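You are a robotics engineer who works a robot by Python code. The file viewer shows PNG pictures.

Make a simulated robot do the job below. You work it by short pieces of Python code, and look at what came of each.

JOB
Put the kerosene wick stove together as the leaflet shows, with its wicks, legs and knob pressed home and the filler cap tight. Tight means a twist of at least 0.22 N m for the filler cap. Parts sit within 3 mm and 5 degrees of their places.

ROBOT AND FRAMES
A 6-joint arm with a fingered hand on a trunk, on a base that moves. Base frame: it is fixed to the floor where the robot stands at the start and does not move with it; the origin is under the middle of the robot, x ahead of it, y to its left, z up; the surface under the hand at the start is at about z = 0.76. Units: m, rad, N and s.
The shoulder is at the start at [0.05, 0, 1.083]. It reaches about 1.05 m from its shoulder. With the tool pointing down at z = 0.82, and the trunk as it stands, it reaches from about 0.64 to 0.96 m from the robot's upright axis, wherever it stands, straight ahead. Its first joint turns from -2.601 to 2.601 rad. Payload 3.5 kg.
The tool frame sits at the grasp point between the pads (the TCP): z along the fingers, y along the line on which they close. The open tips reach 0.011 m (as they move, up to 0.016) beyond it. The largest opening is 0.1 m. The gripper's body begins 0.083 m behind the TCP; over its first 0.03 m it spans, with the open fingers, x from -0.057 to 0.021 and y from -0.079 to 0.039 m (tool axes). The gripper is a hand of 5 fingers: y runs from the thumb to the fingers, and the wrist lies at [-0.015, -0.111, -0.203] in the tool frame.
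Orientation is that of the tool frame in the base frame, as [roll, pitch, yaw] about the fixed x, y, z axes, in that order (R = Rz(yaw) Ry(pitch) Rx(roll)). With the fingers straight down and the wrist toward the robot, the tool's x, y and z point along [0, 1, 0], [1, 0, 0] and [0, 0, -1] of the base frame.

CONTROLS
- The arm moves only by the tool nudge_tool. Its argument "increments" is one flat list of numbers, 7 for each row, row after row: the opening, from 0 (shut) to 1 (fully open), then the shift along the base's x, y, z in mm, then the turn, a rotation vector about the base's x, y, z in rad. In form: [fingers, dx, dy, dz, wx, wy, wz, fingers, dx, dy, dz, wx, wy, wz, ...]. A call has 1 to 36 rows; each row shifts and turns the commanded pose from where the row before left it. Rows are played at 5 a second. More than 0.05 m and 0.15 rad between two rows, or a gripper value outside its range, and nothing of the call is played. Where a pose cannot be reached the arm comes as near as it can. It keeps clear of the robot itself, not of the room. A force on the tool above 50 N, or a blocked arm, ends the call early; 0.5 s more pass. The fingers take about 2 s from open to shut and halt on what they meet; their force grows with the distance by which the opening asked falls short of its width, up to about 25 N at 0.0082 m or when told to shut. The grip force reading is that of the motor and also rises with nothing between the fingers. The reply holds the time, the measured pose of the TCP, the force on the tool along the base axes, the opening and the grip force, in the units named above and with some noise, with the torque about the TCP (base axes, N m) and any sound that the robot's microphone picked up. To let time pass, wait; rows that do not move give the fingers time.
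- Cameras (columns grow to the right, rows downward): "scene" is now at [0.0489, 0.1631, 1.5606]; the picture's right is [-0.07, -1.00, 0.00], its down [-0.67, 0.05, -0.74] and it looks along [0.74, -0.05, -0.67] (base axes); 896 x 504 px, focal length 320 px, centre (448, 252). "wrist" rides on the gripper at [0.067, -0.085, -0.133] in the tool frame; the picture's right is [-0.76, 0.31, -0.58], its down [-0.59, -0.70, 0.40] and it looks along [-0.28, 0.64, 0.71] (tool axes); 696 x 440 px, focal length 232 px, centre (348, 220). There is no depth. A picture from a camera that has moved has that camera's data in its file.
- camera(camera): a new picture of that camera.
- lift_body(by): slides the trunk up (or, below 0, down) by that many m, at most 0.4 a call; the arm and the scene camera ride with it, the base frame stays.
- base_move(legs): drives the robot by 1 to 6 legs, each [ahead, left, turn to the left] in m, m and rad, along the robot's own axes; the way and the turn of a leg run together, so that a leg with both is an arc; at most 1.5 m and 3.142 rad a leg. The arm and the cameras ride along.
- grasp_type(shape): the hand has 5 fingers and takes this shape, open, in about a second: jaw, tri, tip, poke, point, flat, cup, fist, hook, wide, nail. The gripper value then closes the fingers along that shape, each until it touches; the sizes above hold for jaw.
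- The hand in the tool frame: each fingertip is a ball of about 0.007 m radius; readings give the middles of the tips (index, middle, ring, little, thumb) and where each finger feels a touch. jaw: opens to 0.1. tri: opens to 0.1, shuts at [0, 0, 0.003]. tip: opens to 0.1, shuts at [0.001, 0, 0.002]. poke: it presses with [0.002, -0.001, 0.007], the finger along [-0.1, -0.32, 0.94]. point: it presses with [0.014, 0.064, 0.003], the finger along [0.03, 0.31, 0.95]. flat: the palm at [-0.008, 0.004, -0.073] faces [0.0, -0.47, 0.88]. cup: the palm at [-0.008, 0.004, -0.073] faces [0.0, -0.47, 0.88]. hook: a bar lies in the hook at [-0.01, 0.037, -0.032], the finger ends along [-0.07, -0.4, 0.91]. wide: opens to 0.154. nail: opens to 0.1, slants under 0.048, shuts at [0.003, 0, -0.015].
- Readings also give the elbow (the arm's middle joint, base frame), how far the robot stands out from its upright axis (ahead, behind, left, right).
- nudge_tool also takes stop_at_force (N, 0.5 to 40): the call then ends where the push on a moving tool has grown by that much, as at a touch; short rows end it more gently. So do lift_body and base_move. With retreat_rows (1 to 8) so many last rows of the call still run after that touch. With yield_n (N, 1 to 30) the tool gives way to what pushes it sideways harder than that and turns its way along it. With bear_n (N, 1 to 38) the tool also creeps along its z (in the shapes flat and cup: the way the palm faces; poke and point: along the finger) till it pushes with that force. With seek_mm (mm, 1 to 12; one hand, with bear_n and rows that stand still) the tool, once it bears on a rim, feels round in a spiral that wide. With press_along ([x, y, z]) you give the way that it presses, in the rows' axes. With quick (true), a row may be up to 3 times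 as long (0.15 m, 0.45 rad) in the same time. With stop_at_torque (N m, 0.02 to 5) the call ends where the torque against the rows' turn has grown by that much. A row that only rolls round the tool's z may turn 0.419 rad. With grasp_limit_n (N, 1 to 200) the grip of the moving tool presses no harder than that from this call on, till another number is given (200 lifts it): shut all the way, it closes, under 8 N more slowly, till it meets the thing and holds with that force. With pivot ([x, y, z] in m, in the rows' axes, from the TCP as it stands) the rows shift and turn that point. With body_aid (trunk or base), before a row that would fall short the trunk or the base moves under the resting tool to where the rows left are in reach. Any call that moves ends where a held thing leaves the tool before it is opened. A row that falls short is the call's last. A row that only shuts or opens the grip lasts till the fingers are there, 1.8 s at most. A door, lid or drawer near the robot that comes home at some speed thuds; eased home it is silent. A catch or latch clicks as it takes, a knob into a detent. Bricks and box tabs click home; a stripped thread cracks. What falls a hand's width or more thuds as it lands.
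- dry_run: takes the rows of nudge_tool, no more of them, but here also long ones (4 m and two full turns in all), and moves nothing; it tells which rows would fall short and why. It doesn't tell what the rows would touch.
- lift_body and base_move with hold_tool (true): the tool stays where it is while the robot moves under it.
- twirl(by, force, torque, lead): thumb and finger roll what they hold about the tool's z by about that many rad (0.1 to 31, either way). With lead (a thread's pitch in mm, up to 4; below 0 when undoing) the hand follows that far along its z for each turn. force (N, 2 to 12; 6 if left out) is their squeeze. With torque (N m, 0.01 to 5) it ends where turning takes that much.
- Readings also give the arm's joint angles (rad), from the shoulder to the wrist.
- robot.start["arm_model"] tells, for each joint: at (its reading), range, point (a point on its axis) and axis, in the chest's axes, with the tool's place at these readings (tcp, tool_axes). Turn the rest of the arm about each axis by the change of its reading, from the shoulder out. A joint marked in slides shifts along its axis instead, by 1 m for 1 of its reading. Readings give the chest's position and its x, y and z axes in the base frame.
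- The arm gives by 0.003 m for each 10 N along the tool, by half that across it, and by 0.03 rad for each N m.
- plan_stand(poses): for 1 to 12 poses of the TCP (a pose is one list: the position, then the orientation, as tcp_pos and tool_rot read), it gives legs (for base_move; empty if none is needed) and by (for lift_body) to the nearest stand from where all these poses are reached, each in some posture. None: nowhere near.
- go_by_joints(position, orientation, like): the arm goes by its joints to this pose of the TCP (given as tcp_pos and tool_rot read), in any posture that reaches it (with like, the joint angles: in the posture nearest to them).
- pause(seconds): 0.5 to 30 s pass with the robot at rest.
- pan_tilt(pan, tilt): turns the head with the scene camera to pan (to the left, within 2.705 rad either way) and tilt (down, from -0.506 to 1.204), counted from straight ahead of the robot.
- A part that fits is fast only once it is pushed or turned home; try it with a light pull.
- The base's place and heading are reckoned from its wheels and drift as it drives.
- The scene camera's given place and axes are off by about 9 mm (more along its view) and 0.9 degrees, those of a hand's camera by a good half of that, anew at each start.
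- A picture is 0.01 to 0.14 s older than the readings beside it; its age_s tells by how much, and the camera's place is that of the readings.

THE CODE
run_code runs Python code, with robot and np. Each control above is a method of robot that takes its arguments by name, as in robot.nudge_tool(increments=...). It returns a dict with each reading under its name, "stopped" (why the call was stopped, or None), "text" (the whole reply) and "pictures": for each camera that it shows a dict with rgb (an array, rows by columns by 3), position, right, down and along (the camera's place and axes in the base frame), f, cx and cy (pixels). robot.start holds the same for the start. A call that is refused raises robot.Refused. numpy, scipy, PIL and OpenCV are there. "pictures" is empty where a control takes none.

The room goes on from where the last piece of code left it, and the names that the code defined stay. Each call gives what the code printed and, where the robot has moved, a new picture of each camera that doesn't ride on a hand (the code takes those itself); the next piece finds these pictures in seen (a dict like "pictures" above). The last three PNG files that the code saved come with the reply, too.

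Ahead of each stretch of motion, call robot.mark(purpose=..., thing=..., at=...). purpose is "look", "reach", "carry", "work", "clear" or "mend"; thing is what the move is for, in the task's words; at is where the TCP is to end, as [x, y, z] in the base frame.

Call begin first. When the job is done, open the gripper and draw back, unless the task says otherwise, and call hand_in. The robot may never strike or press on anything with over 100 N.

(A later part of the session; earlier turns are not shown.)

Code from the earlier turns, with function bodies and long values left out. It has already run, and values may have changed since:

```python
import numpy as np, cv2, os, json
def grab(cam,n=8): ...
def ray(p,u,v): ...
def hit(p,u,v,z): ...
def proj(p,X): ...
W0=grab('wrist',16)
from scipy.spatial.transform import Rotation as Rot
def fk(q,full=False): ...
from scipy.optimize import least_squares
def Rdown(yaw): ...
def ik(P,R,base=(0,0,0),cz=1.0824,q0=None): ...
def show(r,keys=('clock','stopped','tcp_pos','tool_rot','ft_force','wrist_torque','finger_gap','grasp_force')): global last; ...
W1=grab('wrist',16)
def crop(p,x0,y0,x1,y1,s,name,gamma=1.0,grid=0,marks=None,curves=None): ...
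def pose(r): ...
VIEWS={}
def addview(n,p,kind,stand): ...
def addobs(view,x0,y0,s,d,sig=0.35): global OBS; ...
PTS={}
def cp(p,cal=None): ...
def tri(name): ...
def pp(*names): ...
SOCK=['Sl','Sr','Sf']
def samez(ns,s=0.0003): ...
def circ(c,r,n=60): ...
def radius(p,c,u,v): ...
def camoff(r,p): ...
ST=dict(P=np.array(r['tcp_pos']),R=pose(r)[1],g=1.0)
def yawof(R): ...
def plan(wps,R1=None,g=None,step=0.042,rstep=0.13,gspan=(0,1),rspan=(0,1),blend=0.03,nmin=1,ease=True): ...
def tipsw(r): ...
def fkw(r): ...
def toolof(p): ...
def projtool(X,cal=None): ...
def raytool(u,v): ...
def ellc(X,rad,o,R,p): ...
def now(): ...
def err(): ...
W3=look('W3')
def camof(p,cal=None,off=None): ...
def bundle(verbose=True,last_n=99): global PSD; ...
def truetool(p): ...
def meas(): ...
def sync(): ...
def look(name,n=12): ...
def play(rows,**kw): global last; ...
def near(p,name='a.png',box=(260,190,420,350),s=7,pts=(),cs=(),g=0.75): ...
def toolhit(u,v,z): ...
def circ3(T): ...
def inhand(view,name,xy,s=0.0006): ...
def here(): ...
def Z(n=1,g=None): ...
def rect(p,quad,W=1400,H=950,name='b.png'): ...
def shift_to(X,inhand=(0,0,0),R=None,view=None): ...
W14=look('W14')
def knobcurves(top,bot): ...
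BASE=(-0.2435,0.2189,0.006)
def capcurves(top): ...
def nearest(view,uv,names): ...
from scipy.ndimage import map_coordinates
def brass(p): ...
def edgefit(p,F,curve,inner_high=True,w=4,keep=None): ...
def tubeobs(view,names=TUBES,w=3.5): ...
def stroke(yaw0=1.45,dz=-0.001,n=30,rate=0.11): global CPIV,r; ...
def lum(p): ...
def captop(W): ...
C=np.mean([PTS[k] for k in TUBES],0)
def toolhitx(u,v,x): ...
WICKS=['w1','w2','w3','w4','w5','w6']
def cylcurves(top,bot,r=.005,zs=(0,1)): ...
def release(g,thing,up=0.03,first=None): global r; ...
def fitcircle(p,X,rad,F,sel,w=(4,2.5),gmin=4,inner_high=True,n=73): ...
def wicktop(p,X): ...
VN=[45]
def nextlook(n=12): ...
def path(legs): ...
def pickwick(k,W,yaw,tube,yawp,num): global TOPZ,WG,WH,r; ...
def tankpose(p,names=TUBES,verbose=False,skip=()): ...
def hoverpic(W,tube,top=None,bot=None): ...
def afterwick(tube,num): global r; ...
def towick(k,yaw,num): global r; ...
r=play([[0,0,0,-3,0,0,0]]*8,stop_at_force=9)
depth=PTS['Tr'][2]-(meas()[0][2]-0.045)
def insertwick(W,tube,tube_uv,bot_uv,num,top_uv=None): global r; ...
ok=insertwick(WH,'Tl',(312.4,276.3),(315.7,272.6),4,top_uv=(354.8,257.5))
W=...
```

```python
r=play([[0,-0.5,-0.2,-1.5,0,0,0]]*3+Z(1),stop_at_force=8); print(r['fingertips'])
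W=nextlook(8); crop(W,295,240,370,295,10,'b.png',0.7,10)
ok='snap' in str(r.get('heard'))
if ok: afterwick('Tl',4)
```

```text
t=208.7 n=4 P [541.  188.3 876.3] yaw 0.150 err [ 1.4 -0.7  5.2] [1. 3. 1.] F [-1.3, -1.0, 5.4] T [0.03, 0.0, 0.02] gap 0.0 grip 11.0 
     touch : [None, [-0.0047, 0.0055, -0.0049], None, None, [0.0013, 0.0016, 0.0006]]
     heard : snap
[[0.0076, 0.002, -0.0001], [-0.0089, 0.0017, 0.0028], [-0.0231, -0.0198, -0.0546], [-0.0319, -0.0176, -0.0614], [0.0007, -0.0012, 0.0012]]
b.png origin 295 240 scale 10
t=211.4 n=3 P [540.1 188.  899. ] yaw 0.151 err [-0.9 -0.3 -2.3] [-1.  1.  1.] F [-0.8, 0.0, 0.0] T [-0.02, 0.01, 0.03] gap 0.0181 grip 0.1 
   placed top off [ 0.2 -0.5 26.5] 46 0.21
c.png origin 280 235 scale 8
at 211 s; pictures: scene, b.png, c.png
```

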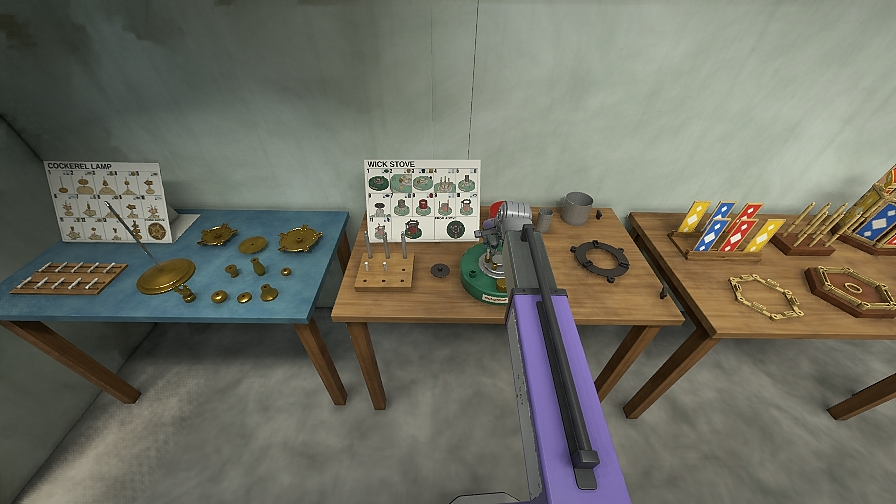

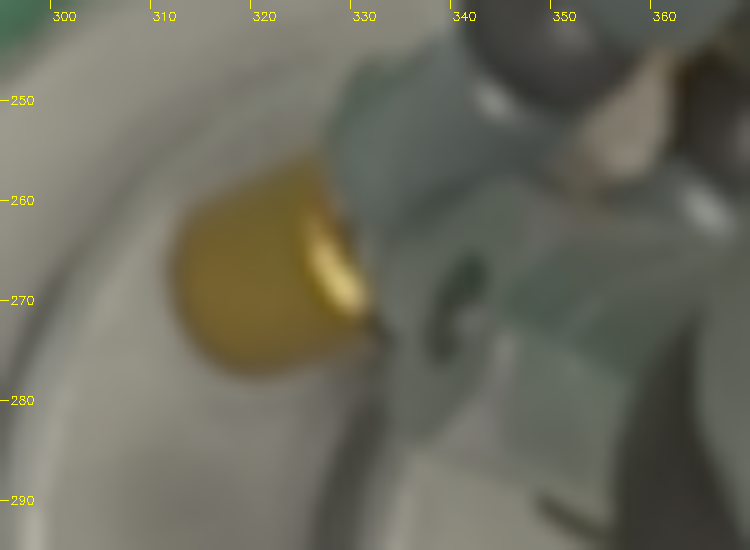

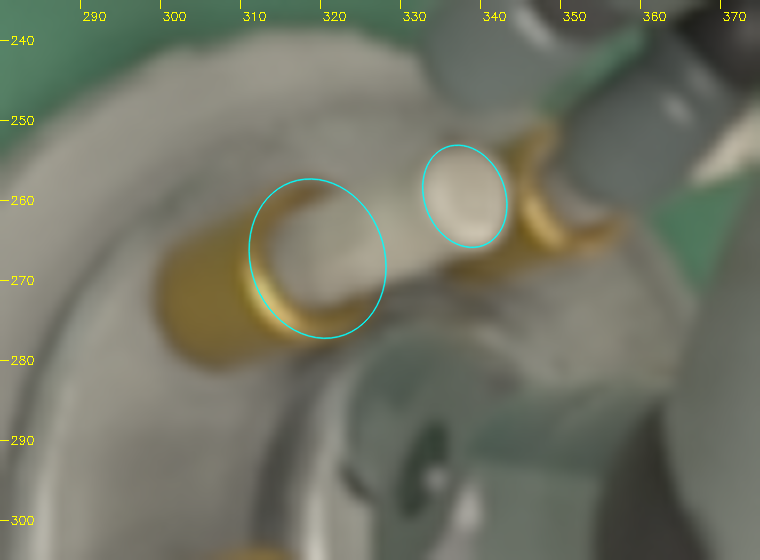

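```python
def pickwick(k,W,yaw,tube,yawp,num):
    global r,WG,WH,TOPZ
    X0,n,res=wicktop(W,PTS[k]); print('wick seen',(X0-PTS[k])*1000,n,round(res,2)); assert n>15 and res<0.4 and np.linalg.norm(X0-PTS[k])<0.004
    sync(); Rg=Rdown(yaw); tgt=shift_to(X0,(0.0002,0.0012,-0.007),Rg,W)
    r=play(plan([tgt+[0,0,0.018],tgt],Rg,g=0.22,step=0.015))
    WG=nextlook(8); X,n,res=wicktop(WG,X0); assert X is not None and np.linalg.norm(X-X0)<0.004
    if n<35 or res>0.25: X=X0
    c=WG['R'].T@(X-WG['P']); print('wick in tool',(c*1000).round(1),n,round(res,2)); TOPZ=c[2]
    assert np.linalg.norm(c[:2]-[0,0.001])<0.004
    e=np.array([c[0]-0.0002,c[1]-0.001,0]); d=WG['R']@e*800
    r=play(([[0.15,d[0],d[1],0,0,0,0]] if np.linalg.norm(e)>0.0014 else [])+Z(1,0)+Z(3,0),grasp_limit_n=8.2)
    if r['grasp_force']<5.5: r=play(Z(2,0))
    assert all(r['touch'][i] is not None for i in(0,1,4))
    robot.mark(purpose='carry',thing='wick %d into its tube'%num,at=[float(x) for x in PTS[tube]+[0,0,0.02]])
    sync(); P0=ST['P'].copy(); Rp=Rdown(yawp); tgt=PTS[tube]+[0,0,0.045+0.012]-Rp@np.array([0.0003,0.0035,0])
    rows=path([([P0+[0,0,0.024]],dict(step=0.012,ease=False)),([P0+[-0.02,0,0.125],[tgt[0]-0.003,tgt[1]+0.02,0.95],tgt],dict(R1=Rp,blend=0.05,rspan=(0.22,0.9)))])
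    r=play(rows); print(r['fingertips'])
    WH=nextlook(20); hoverpic(WH,tube)
W=towick('w5',-0.75,5)
pickwick('w5',W,-0.75,'Tnr',0.15,5)
```

```text
t=214.4 n=12 P [573.6 525.7 844.1] yaw -0.746 err [-0.6  2.4 -1.8] [-3.  2.  4.] F [0.3, 0.5, -0.8] T [0.01, 0.01, 0.0] gap 0.0188 grip 0.0 
wick seen [-0.39624581 -0.34394632  0.        ] 47 0.22
t=215.8 n=4 P [574.4 522.8 810.7] yaw -0.755 err [ 1.6 -0.9 -2.2] [-3.  2. -5.] F [0.1, -0.2, -0.5] T [0.03, 0.01, -0.04] gap 0.0188 grip 0.0 
wick in tool [-0.3 -0.6 -9.2] 21 0.1
t=218.2 n=5 P [573.2 523.6 811.4] yaw -0.755 err [ 1.6 -0.6 -1.4] [-3.  1. -5.] F [0.0, 0.1, -0.2] T [-0.01, 0.0, -0.01] gap 0.0006 grip 8.2 
     mean force : [-0.36, 0.04, -0.28]
     touch : [[0.0044, 0.0055, 0.002], [-0.0047, 0.0042, 0.0036], None, None, [-0.0002, -0.0017, 0.0027]]
t=222.0 n=17 P [509.3 132.4 914.6] yaw 0.148 err [ 1.3 -0.7 -0.8] [ 6.  0. -2.] F [-0.4, -0.1, 1.0] T [0.02, 0.0, 0.01] gap 0.0 grip 7.9 
     touch : [[0.0051, 0.0038, 0.0016], [-0.0045, 0.0048, 0.0031], None, None, [-0.0013, -0.0021, 0.0032]]
[[0.0092, 0.0053, 0.0021], [-0.0095, 0.0068, 0.0026], [-0.0235, -0.0192, -0.0543], [-0.0323, -0.0167, -0.0628], [-0.0019, -0.0088, 0.0033]]
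   off [-2.5  1.3  2.9  0.1  0.1  0.2] med res mm 0.18 61
tube in tool [-0.9  4.5 59.1]
a.png origin 295 245 scale 18
drawn top [354.5 257.1] ferrule [327.  270.3] bot [317.8 274.7]
at 222 s; pictures: scene, a.png
```

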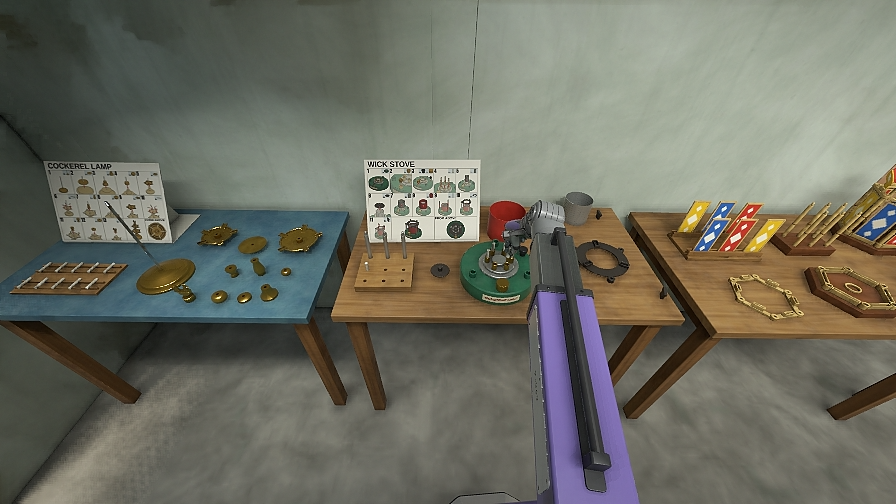

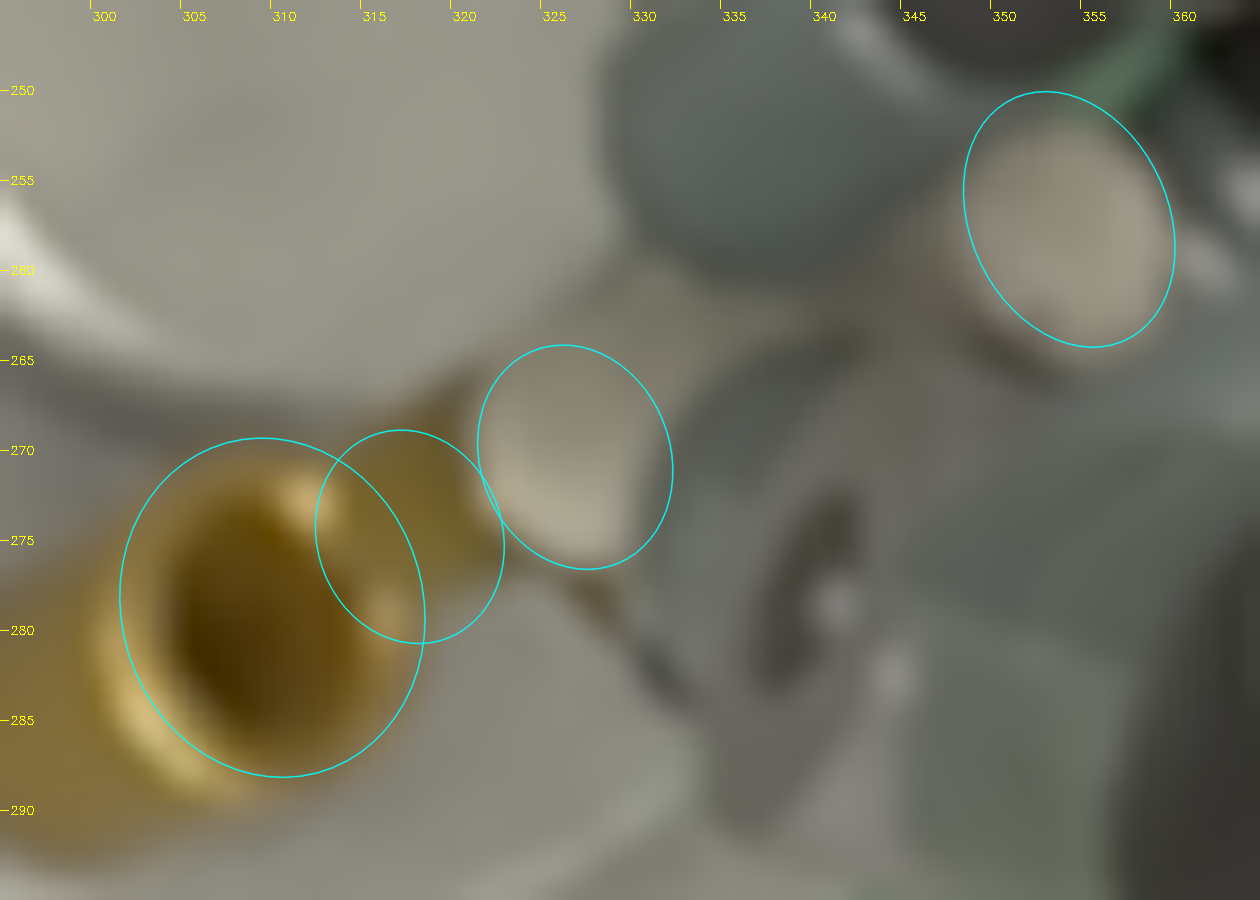

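```python
TOPZ=-0.0085
def insertwick(W,tube,tube_uv,bot_uv,num,top_uv=None):
    global r
    P,R=W['P'],W['R']; zt=P[2]-PTS[tube][2]; zb=TOPZ+0.052
    t=toolhit(*tube_uv,zt); b=toolhit(*bot_uv,zb); print('tube',(t*1000).round(1),'by reading',(R.T@(PTS[tube]-P)*1000).round(1),'tip',(b*1000).round(1))
    Rn=R
    if top_uv is not None:
        tp=toolhit(*top_uv,TOPZ); ax=R@(b-tp); ax/=np.linalg.norm(ax); rv=np.cross(ax,[0,0,-1.]); print('top',(tp*1000).round(1),'lean deg %.1f'%np.degrees(np.linalg.norm(rv)))
        if np.linalg.norm(rv)>0.025: Rn=Rot.from_rotvec(rv*0.8).as_matrix()@R
    Pg=P+R@t-Rn@b; d=(Pg-P)*1000; h=-d[2]; rv=Rot.from_matrix(Rn@R.T).as_rotvec()
    robot.mark(purpose='work',thing='press wick %d home'%num,at=[float(x) for x in Pg-[0,0,0.026]])
    sync()
    r=play([[0,d[0]*0.6,d[1]*0.6,-(h-5)*0.5,*(rv*0.6)],[0,d[0]*0.4,d[1]*0.4,-(h-5)*0.5,*(rv*0.4)]])
    Pm,Rm=meas(); e=(P+R@t-(Pm+Rm@b))*1000; print('   left to go',e.round(1))
    e[:2]*=(0.8 if np.linalg.norm(e[:2])>0.8 else 0)
    r=play([[0,e[0],e[1],-1.5,0,0,0]]+[[0,0,0,(e[2]+1.5-30.5)/9,0,0,0]]*9,stop_at_force=9,grasp_limit_n=11)
    depth=Pg[2]-meas()[0][2]; heard=str(r.get('heard')); print('   depth %.1f'%(depth*1000),'heard',heard)
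    if 'snap' not in heard and depth>0.005 and abs(r['ft_force'][2])<7:
        L=max(4.5,30.5-depth*1000); n=int(np.ceil(L/2.5)); r=play([[0,0,0,-L/n,0,0,0]]*n,stop_at_force=8)
        depth=Pg[2]-meas()[0][2]; heard=str(r.get('heard')); print('   depth %.1f'%(depth*1000),'heard',heard)
    W3_=nextlook(8); crop(W3_,295,240,370,295,10,'b.png',0.7,10)
    return 'snap' in heard and depth>0.023
ok=insertwick(WH,'Tnr',(309.2,279.8),(317.7,273.9),5,top_uv=(354.1,258.4))
if ok:
    afterwick('Tnr',5)
    W=towick('w6',-0.72,6)
    pickwick('w6',W,-0.72,'Tnl',-0.3,6)
```

```text
tube [ 0.5  1.7 56.2] by reading [ 0.8  2.3 56.2] tip [ 0.2  4.5 43.5]
top [-0.4  3.  -8.5] lean deg 2.0
t=222.7 n=2 P [508.2 132.3 908.4] yaw 0.149 err [ 0.8 -0.8  1.4] [0. 0. 1.] F [-0.4, -0.1, 0.6] T [0.0, 0.01, 0.0] gap 0.0 grip 8.6 
     touch : [[0.005, 0.0039, 0.0007], [-0.0053, 0.0054, 0.0029], None, None, [-0.0007, -0.0021, 0.0035]]
   left to go [-0.8  0.8 -6.4]
t=224.4 n=10 P [507.5 132.5 897.1] yaw 0.148 err [ 0.8 -1.3 26.9] [ 1. -0.  0.] F [0.1, 0.7, 0.1] T [-0.01, -0.02, -0.02] gap 0.0 grip 10.9 STOP stopped in row 6: the force on the tool changed by as much as was asked; the commanded pose now lies on the row's line, as far along as the tool got
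     touch : [[0.0045, 0.0075, 0.0004], [-0.0055, 0.0064, 0.0011], None, None, [-0.0001, 0.0007, 0.0023]]
     stopped in row 6 : the force on the tool changed by as much as was asked; the commanded pose now lies on the row's line, as far along as the tool got
   depth 4.9 heard None
b.png origin 295 240 scale 10
at 224 s; pictures: scene, b.png
```

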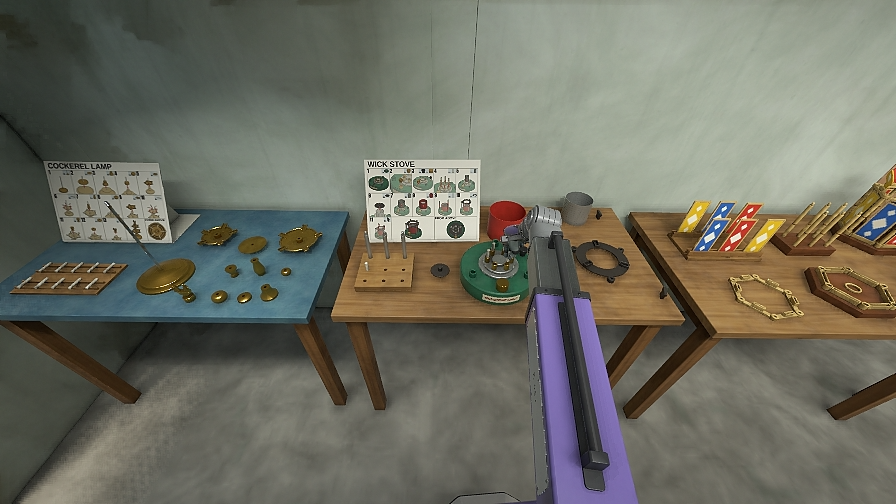

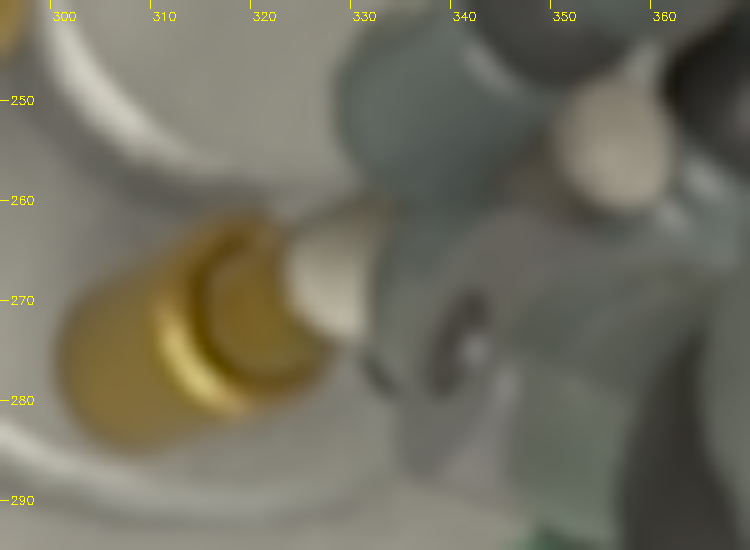

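```python
W=VIEWS['W%d'%VN[0]]; zt=W['P'][2]-PTS['Tnr'][2]; print(toolhit(319.4,271.6,zt)*1000,toolhit(320.2,271.3,0.0415)*1000,toolhit(356.6,254.3,-0.0105)*1000)
sync(); d=ST['R']@np.array([0.0005,-0.0015,0])*1000
r=play([[0,d[0],d[1],0,0,0,0]]+[[0,0,0,-2,0,0,0]]*3+[[0,0,0,-3.2,0,0,0]]*7,stop_at_force=9)
print('depth',(PTS['Tnr'][2]-(meas()[0][2]-0.0415))*1000,r.get('heard'))
W=nextlook(8); crop(W,295,240,370,295,10,'b.png',0.7,10)
ok='snap' in str(r.get('heard'))
if ok: afterwick('Tnr',5)
```

```text
[ 1.39398843  4.67172481 38.67642815] [-0.15776802  6.77656509 41.5       ] [ -0.11801601   5.59383721 -10.5       ]
t=227.3 n=11 P [505.2 133.5 874.9] yaw 0.147 err [-0.8  0.7  6.1] [-1.  0. -1.] F [-1.9, -2.0, 1.1] T [0.01, -0.01, 0.0] gap 0.0 grip 10.3 STOP stopped in row 11: the force on the tool changed by as much as was asked; the commanded pose now lies on the row's line, as far along as the tool got
     touch : [[0.0058, 0.0069, 0.0001], [-0.0054, 0.0061, 0.0009], None, None, [-0.001, 0.0007, 0.001]]
     heard : snap
     stopped in row 11 : the force on the tool changed by as much as was asked; the commanded pose now lies on the row's line, as far along as the tool got
depth 25.091432138153568 snap
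b.png origin 295 240 scale 10
t=229.0 n=3 P [506.4 134.5 899.7] yaw 0.148 err [ 1.2  1.  -0.1] [-1.  0.  2.] F [0.7, 0.6, -0.4] T [0.03, 0.0, -0.02] gap 0.0201 grip 0.0 
   placed top off [ 1.6 -1.4 26.5] 46 0.16
c.png origin 280 235 scale 8
at 229 s; pictures: scene, b.png, c.png
```

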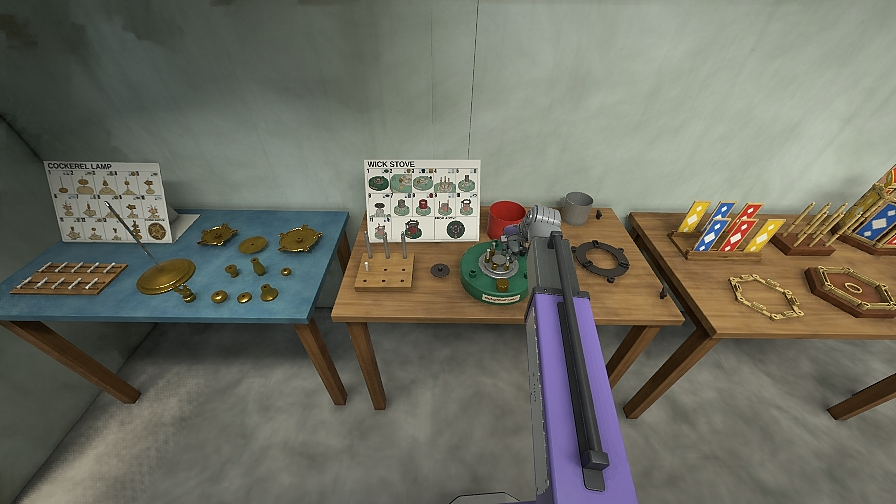

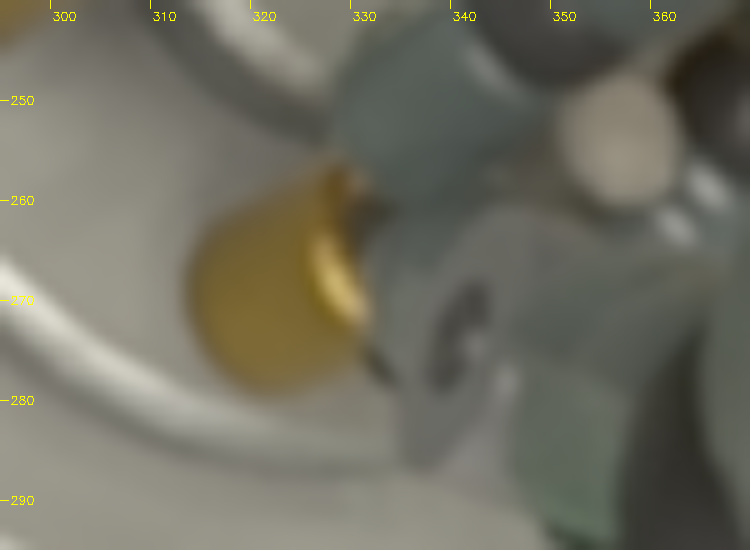

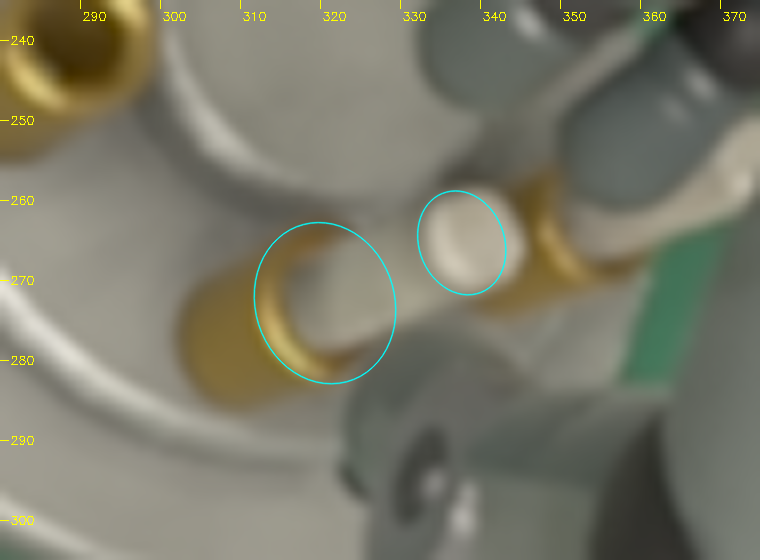

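```python
W=towick('w6',-0.72,6)
pickwick('w6',W,-0.72,'Tnl',-0.3,6)
```

```text
t=232.7 n=14 P [575.3 583.4 847.5] yaw -0.718 err [-2.1  0.   1.7] [3. 1. 2.] F [-0.6, -0.3, -0.4] T [-0.02, -0.04, -0.04] gap 0.0211 grip 0.0 
wick seen [-0.23342882 -1.10935333  0.        ] 46 0.1
t=233.9 n=4 P [576.7 582.7 812.8] yaw -0.718 err [ 0.6 -0.1 -0.1] [-6.  3.  2.] F [0.2, 1.0, -0.4] T [0.01, 0.0, 0.01] gap 0.0211 grip 0.0 
wick in tool [-0.1  0.7 -7.1] 15 0.09
t=235.9 n=4 P [576.7 582.7 813. ] yaw -0.718 err [ 0.6 -0.1  0.1] [-6.  3.  2.] F [0.0, 1.1, -0.4] T [0.04, -0.01, -0.02] gap 0.0009 grip 5.0 
     mean force : [0.13, 0.1, 0.02]
     touch : [[0.0045, 0.0044, 0.0027], [-0.004, 0.0022, 0.0041], None, None, [0.0015, -0.0039, 0.0035]]
t=236.6 n=2 P [576.7 582.7 812.9] yaw -0.718 err [ 0.6 -0.1  0.1] [-6.  3.  2.] F [-0.2, 0.0, -0.1] T [0.0, 0.0, -0.01] gap 0.0056 grip 5.9 
     mean force : [-0.03, 0.01, -0.29]
     touch : [[0.0063, 0.0038, 0.0024], [-0.0035, 0.0019, 0.0029], None, None, [0.0017, -0.0031, 0.0016]]
t=240.5 n=17 P [512.9 173.6 913.8] yaw -0.303 err [ 1.9  0.3 -1.6] [ 7. -0. -3.] F [0.0, 0.0, 0.3] T [0.02, 0.02, -0.02] gap 0.0 grip 8.2 
     touch : [[0.0051, 0.0044, 0.0024], [-0.004, 0.003, 0.0024], None, None, [-0.0004, -0.0039, 0.0018]]
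[[0.009, 0.0064, 0.0026], [-0.0085, 0.0009, 0.0029], [-0.0233, -0.019, -0.0542], [-0.0315, -0.0166, -0.0624], [-0.0002, -0.0092, 0.0024]]
   off [-0.9  0.5 -0.1  0.3  0.2 -0. ] med res mm 0.26 34
tube in tool [-1.2  3.  55.2]
a.png origin 295 245 scale 18
drawn top [352.6 258. ] ferrule [325.7 271. ] bot [316.6 275.3]
at 241 s; pictures: scene, a.png
```

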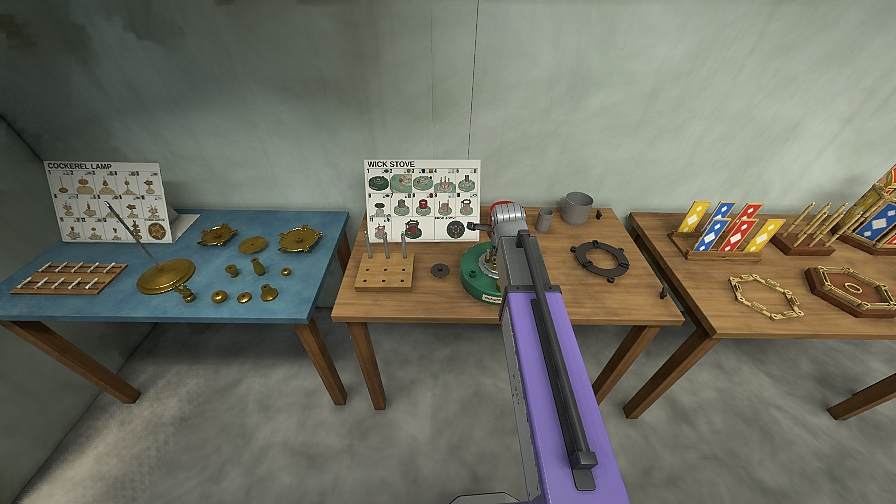

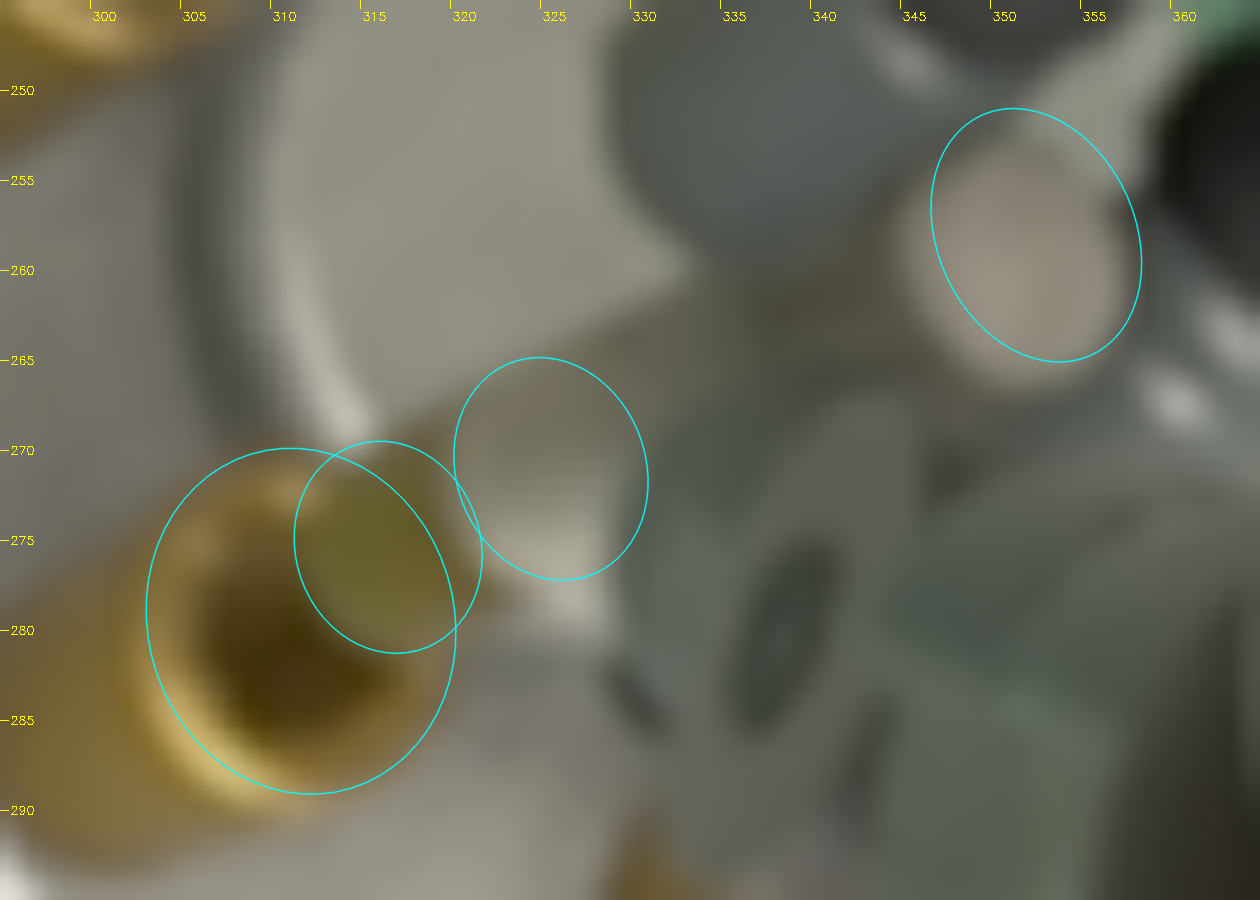

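```python
W=WH; tube='Tnl'; P,R=W['P'],W['R']
t=toolhit(310.8,280.3,P[2]-PTS[tube][2]); b=toolhit(316.0,276.2,TOPZ+0.052); print(t*1000,b*1000,toolhit(351.2,260,TOPZ)*1000)
Pg=P+R@(t-b); d=(Pg-P)*1000; h=-d[2]
robot.mark(purpose='work',thing='press wick 6 home',at=[float(x) for x in Pg-[0,0,0.026]])
sync(); r=play([[0,d[0]*0.6,d[1]*0.6,-(h-5)*0.5,0,0,0],[0,d[0]*0.4,d[1]*0.4,-(h-5)*0.5,0,0,0]])
e=(Pg-meas()[0])*1000; print(e); e[:2]*=(0.8 if np.linalg.norm(e[:2])>0.8 else 0)
r=play([[0,e[0],e[1],-1.5,0,0,0]]+[[0,0,0,(e[2]+1.5-30.5)/9,0,0,0]]*9,stop_at_force=8)
depth=Pg[2]-meas()[0][2]; heard=str(r.get('heard')); print('   depth %.1f'%(depth*1000),'heard',heard)
if 'snap' not in heard and depth>0.015:
    r=play([[0,0,0,-1.6,0,0,0]]*3,stop_at_force=8,grasp_limit_n=11); heard=str(r.get('heard'))
W=nextlook(8); crop(W,295,240,370,295,10,'b.png',0.7,10)
if 'snap' in heard: afterwick('Tnl',6)
```

```text
[-0.78422705  1.76423477 55.35645562] [ 0.15450637  2.62237135 44.94011925] [ 0.47743946  1.53122936 -7.05988075]
t=241.2 n=2 P [509.9 172.1 907.4] yaw -0.303 err [-1.9 -0.9 -1. ] [-1.  0.  0.] F [0.0, 0.4, 0.3] T [0.02, -0.01, 0.0] gap 0.0038 grip 8.6 
     touch : [[0.0049, 0.0042, 0.0017], [-0.0039, 0.0023, 0.0023], None, None, [0.0, -0.0035, 0.0024]]
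[ 1.87637844  0.93534445 -4.01837372]
t=243.7 n=10 P [511.6 173.  875.5] yaw -0.303 err [-1.7 -0.7  1.6] [-1. -3.  0.] F [0.1, -1.3, 6.6] T [-0.03, 0.0, -0.01] gap 0.0017 grip 8.2 
     touch : [[0.0052, 0.0035, 0.0022], [-0.0043, 0.0019, 0.0009], None, None, [-0.0004, -0.0028, 0.0018]]
     heard : snap
   depth 27.9 heard snap
b.png origin 295 240 scale 10
t=247.1 n=3 P [511.4 174.2 898.8] yaw -0.302 err [-0.2  1.2 -1.7] [-0.  3.  0.] F [-0.1, 0.9, 0.9] T [0.0, 0.01, -0.02] gap 0.0187 grip 0.0 
   placed top off [ 0.1 -0.6 26.5] 47 0.26
c.png origin 280 235 scale 8
at 247 s; pictures: scene, b.png, c.png
```

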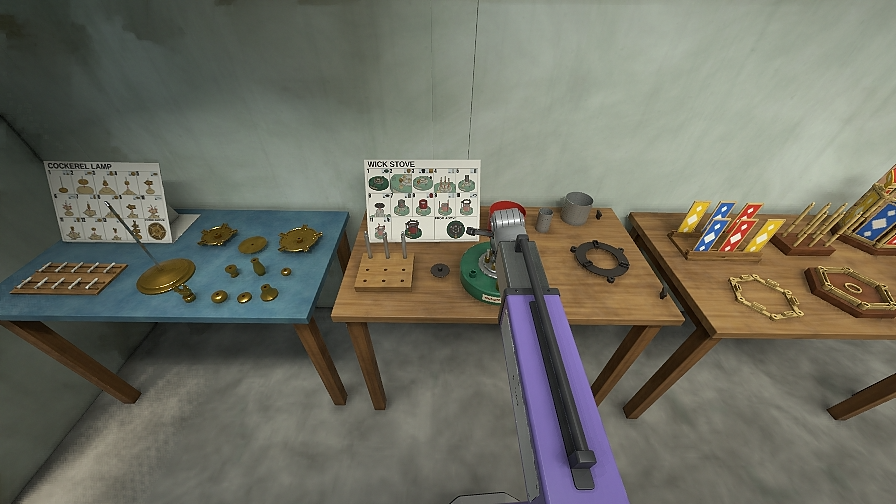

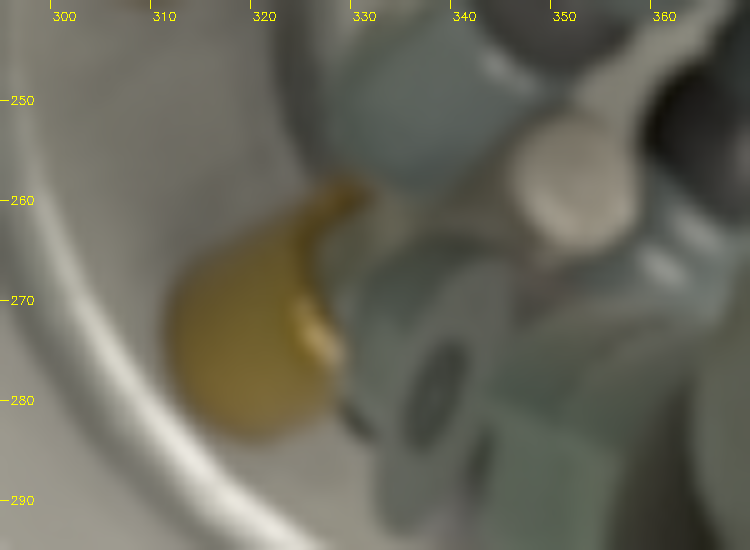

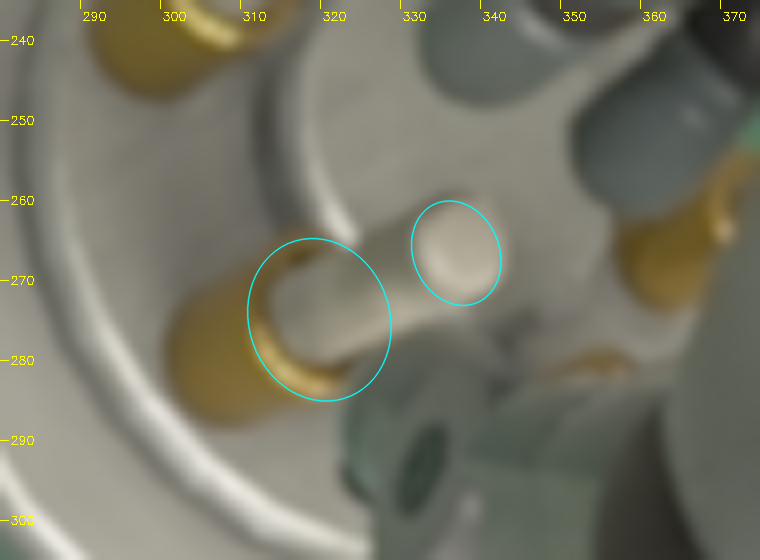

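```python
pp('inner','outer','red','eye1','eye2','eye3','disc','disck')
def rimfit(name,views,rad,F=None):
    X=PTS[name].copy()
    for w in (4,2.5,2):
        E=[]
        for v in views:
            p=VIEWS[v]; q=cp(p); c=proj(q,circ(X,rad,121)); img=p['f32']
            t=np.gradient(c,axis=0); n=np.c_[t[:,1],-t[:,0]]; n/=np.linalg.norm(n,axis=1)[:,None]
            if ((c-c.mean(0))*n).sum()<0: n=-n
            s=np.arange(-w,w+.01,0.1); pts=c[:,None]+n[:,None]*s[None,:,None]
            val=np.stack([map_coordinates(img[...,k],[pts[...,1]-.5,pts[...,0]-.5],order=3,mode='nearest') for k in range(3)],-1)
            g=np.linalg.norm(np.gradient(val,axis=1),axis=2); k=g.argmax(1); e=c+n*s[k][:,None]
            dn=proj(q,X-[0,0,.01])-proj(q,X); dn/=np.linalg.norm(dn)
            ok=(k>2)&(k<len(s)-3)&((n@dn)<0.1)&(g.max(1)>0.8)&(e>2).all(1)
            E.append((q,e[ok]))
        def f(x):
            out=[]
            for q,e in E:
                P3=np.array([hit(q,*uv,x[2]) for uv in e]); dist=np.linalg.norm(x[:3]-q['position'])
                out.append((np.linalg.norm(P3[:,:2]-x[:2],axis=1)-x[3])/dist*q['f'])
            return np.concatenate(out)
        s_=least_squares(f,np.r_[X,rad],x_scale=1e-3,loss='cauchy',f_scale=0.4); X=s_.x[:3]; rad=s_.x[3]
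    print(name,(X*1000).round(1),'r %.1f'%(rad*1000),'res',np.median(np.abs(s_.fun)).round(2)); return X,rad
RED,rR=rimfit('red',['W1','W8','W14','W19','S0','S1'],.067)
INN,rI=rimfit('inner',['W0','W1','W2','W3','W4','S0'],.026)
OUT,rO=rimfit('outer',['W0','W2','W3','W4','S0'],.052)
TZ=0.762
def cyl(q,X,r): return [proj(q,circ(X,r)),proj(q,circ([X[0],X[1],TZ],r))]
q=cp(W0); crop(W0,0,0,360,270,4,'a.png',0.7,20,curves=cyl(q,RED,rR)+cyl(q,INN,rI)+cyl(q,OUT,rO))
q=cp(W14); crop(W14,255,55,415,215,6,'b.png',0.7,20,curves=cyl(q,RED,rR))
q=cp(W3); crop(W3,360,35,530,175,7,'c.png',0.7,20,curves=cyl(q,INN,rI)+cyl(q,OUT,rO));
```

```text
inner [807.7 -82.4 844.1] +- [1.6 1.  1.6]
outer [ 873.4 -237.9  855.9] +- [2.  1.5 1.8]
red [783.7  77.  868.3] +- [2.  0.9 1.7]
eye1 [ 668.  -163.9  774. ] +- [1.2 1.1 1.6]
eye2 [ 651.3 -336.8  774.1] +- [1.4 1.4 1.6]
eye3 [ 510.2 -236.8  774.1] +- [0.8 1.6 1.6]
disc [582.1 340.9 769.6] +- [2.1 1.1 2.6]
disck [581.9 340.8 784.9] +- [1.5 1.  2.1]
red [785.1  76.5 867.5] r 67.0 res 0.28
inner [808.1 -83.  844.5] r 24.9 res 0.31
outer [ 873.1 -238.9  856.2] r 51.6 res 0.28
a.png origin 0 0 scale 4
b.png origin 255 55 scale 6
c.png origin 360 35 scale 7
at 247 s; pictures: a.png, b.png, c.png
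```

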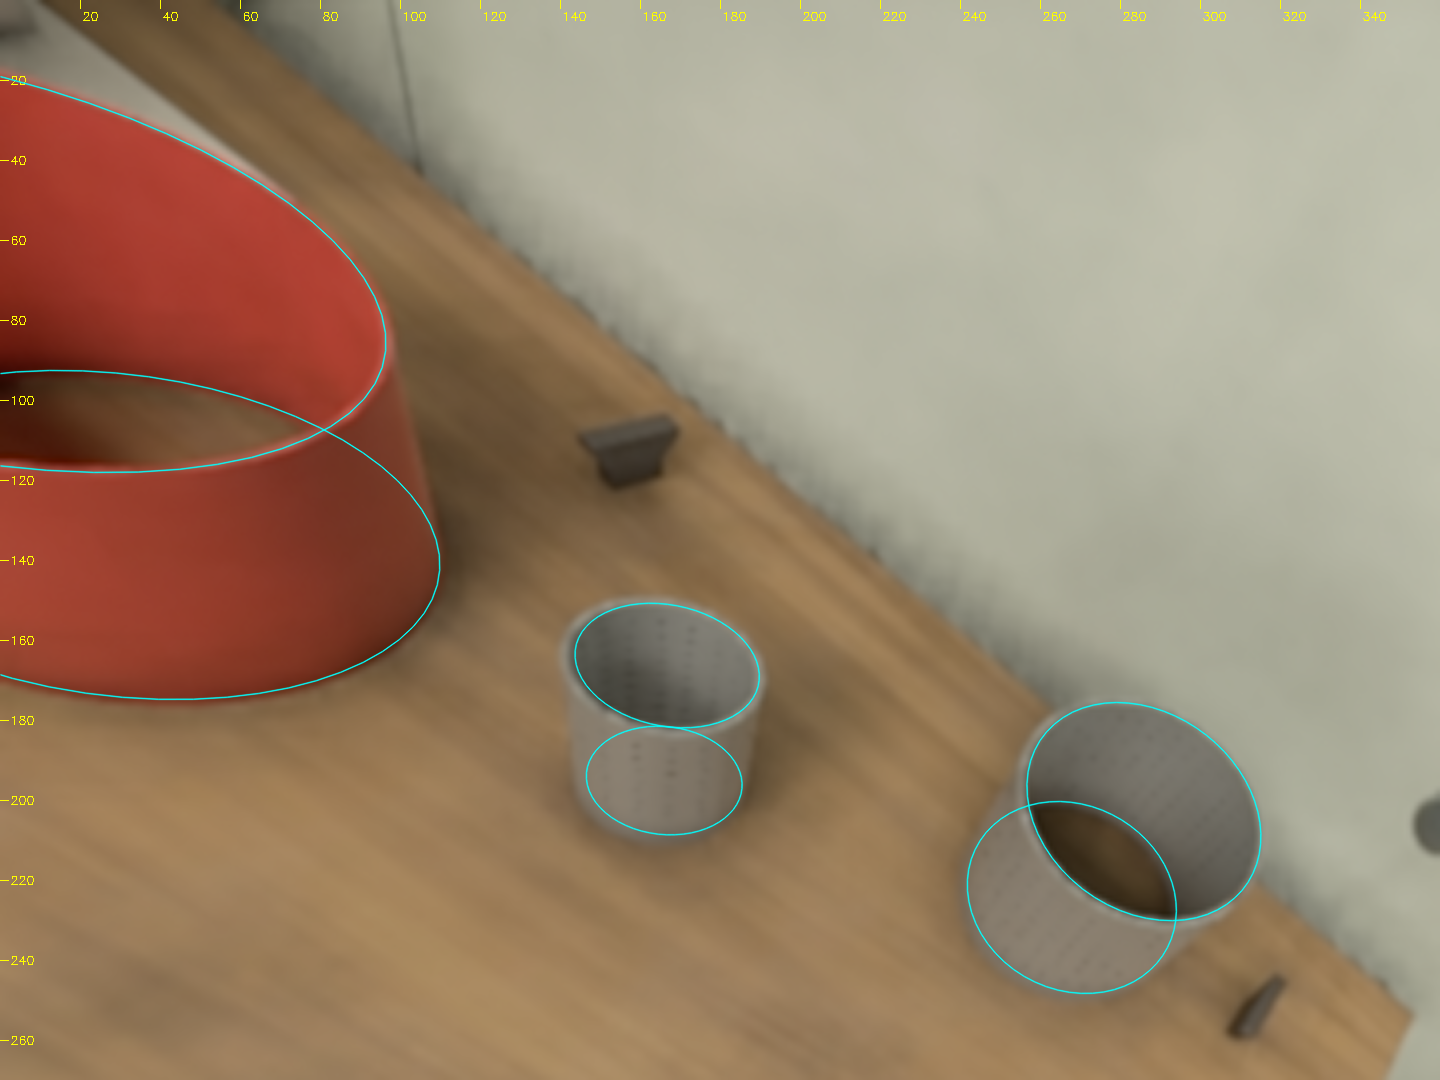

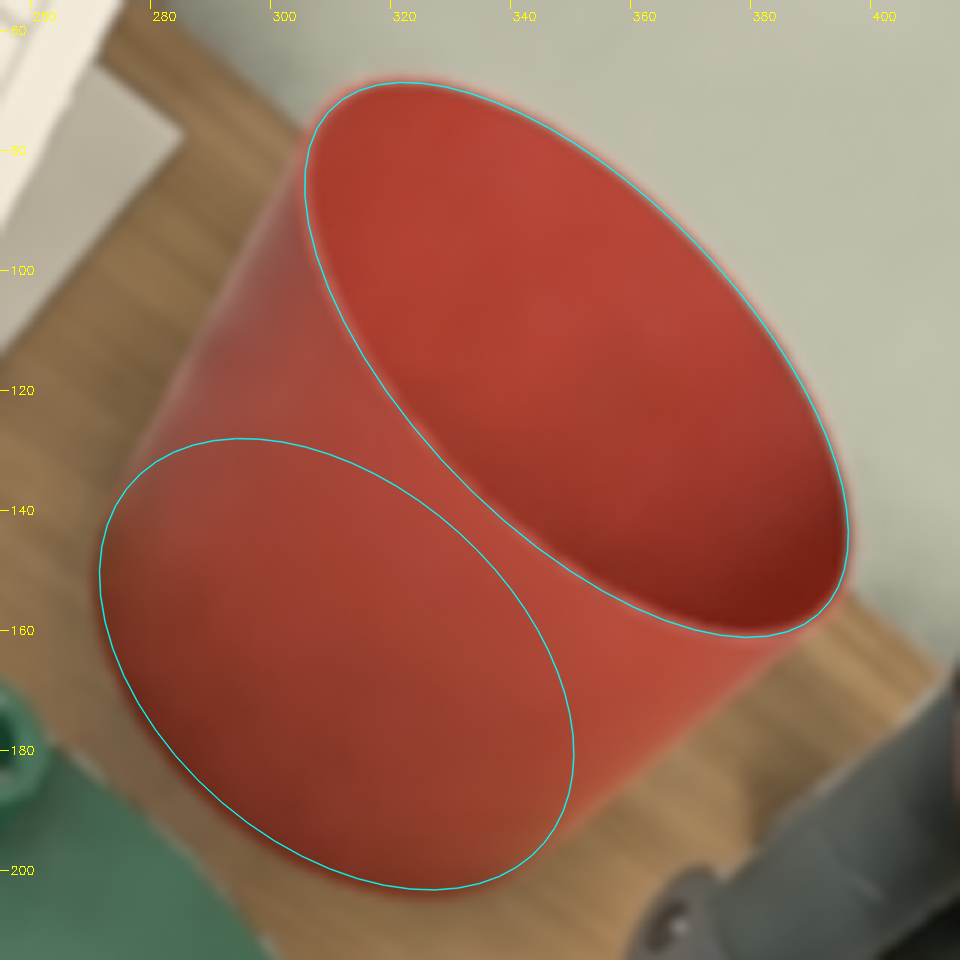

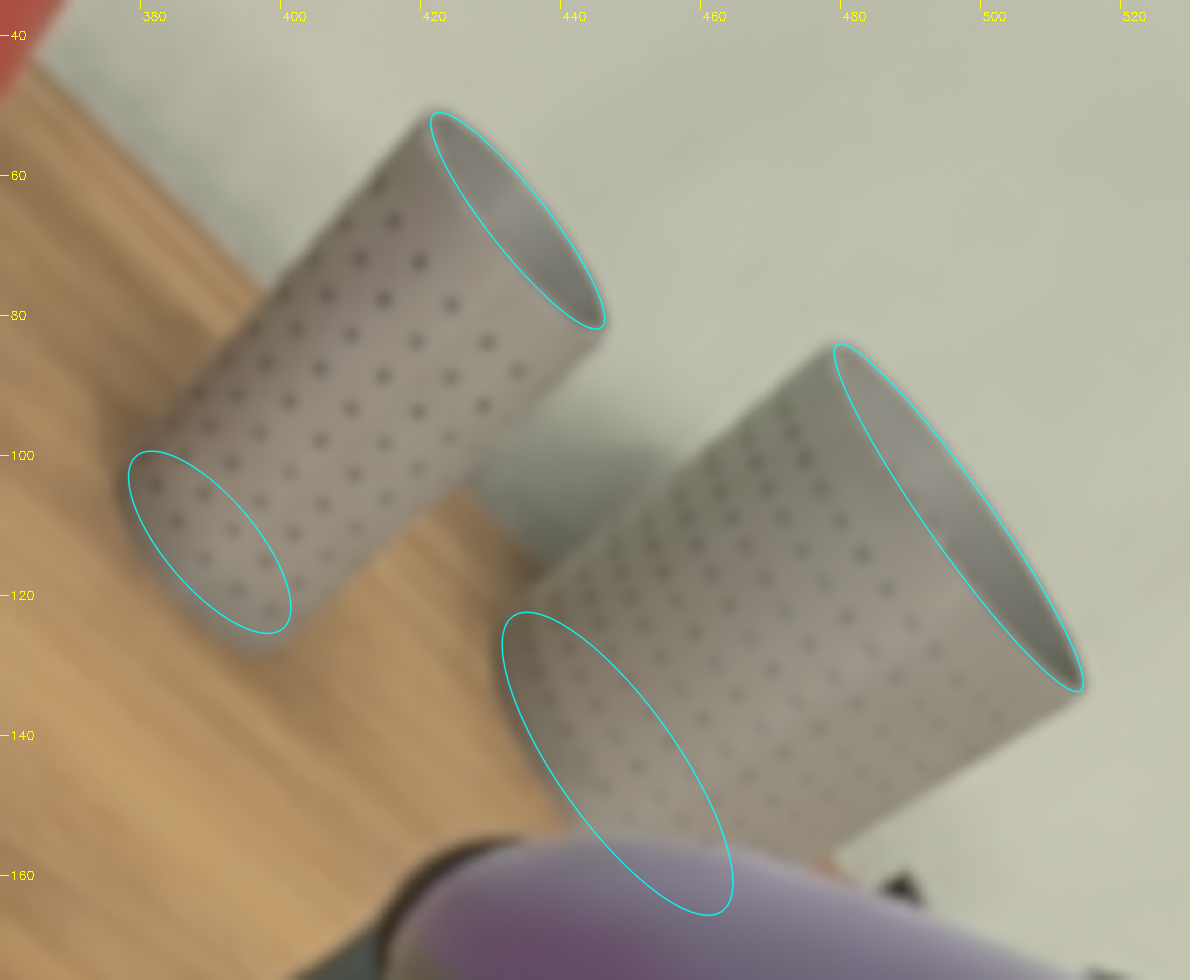

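```python
def seg(p,a,b,z):
    q=cp(p); A,B=hit(q,*a,z),hit(q,*b,z); d=B-A; return (A+B)/2,np.arctan2(d[1],d[0]),np.linalg.norm(d)
for nm,p,a,b in (('p2',W0,(584/4,440/4),(674/4,422/4)),('p1',W0,(1243/4,1033/4),(1281/4,979/4)),('p3',W1,(280+432/4,170+938/4),(280+389/4,170+1022/4))):
    c,h,L=seg(p,a,b,0.785); print(nm,c.round(3),round(h,2),round(L,3))
RC=np.mean([PTS[k] for k in('eye1','eye2','eye3')],0); print('ring',RC.round(4),[(round(np.linalg.norm((PTS[k]-RC)[:2]),4),round(np.arctan2(*(PTS[k]-RC)[1::-1]),3)) for k in('eye1','eye2','eye3')])
print('sockets',[(k,round(np.arctan2(*(PTS[k]-C)[1::-1]),3)) for k in SOCK])
def margin(P,yaw,base,cz=1.0824):
    """closed form: slide and wrist-pitch margins"""
    R=Rdown(yaw); w=np.array(P)+R@np.array([-0.015,-0.111,-0.203]); h=w[:2]-base[:2]; rr=np.linalg.norm(h)-0.051; dz=w[2]-cz
    L=np.hypot(rr,dz); sl=L-0.6532+0.17331; a=np.r_[h/np.linalg.norm(h)*rr,dz]/L; j6=np.arccos(a@(R@np.array([0,0.6024,0.7982])))
    return min(sl,0.3316-sl),2.007-j6
print(margin(PTS['neck']+[0,0,.01],2.1,np.array(BASE)),margin(PTS['w6'],-0.75,np.array(BASE)))
```

```text
p2 [0.92  0.029 0.785] -0.23 0.037
p1 [ 0.868 -0.343  0.785] -0.12 0.039
p3 [ 0.436 -0.378  0.785] 2.72 0.039
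ring [ 0.6098 -0.2458  0.7741] [(np.float64(0.1005), np.float64(0.953)), (np.float64(0.0999), np.float64(-1.143)), (np.float64(0.1001), np.float64(3.051))]
sockets [('Sl', np.float64(2.02)), ('Sr', np.float64(-2.172)), ('Sf', np.float64(-0.078))]
(np.float64(0.0881447135588603), np.float64(0.06830504484637467)) (np.float64(0.013934614551783131), np.float64(0.669166665402972))
at 247 s; pictures: none, as the robot has not moved
```

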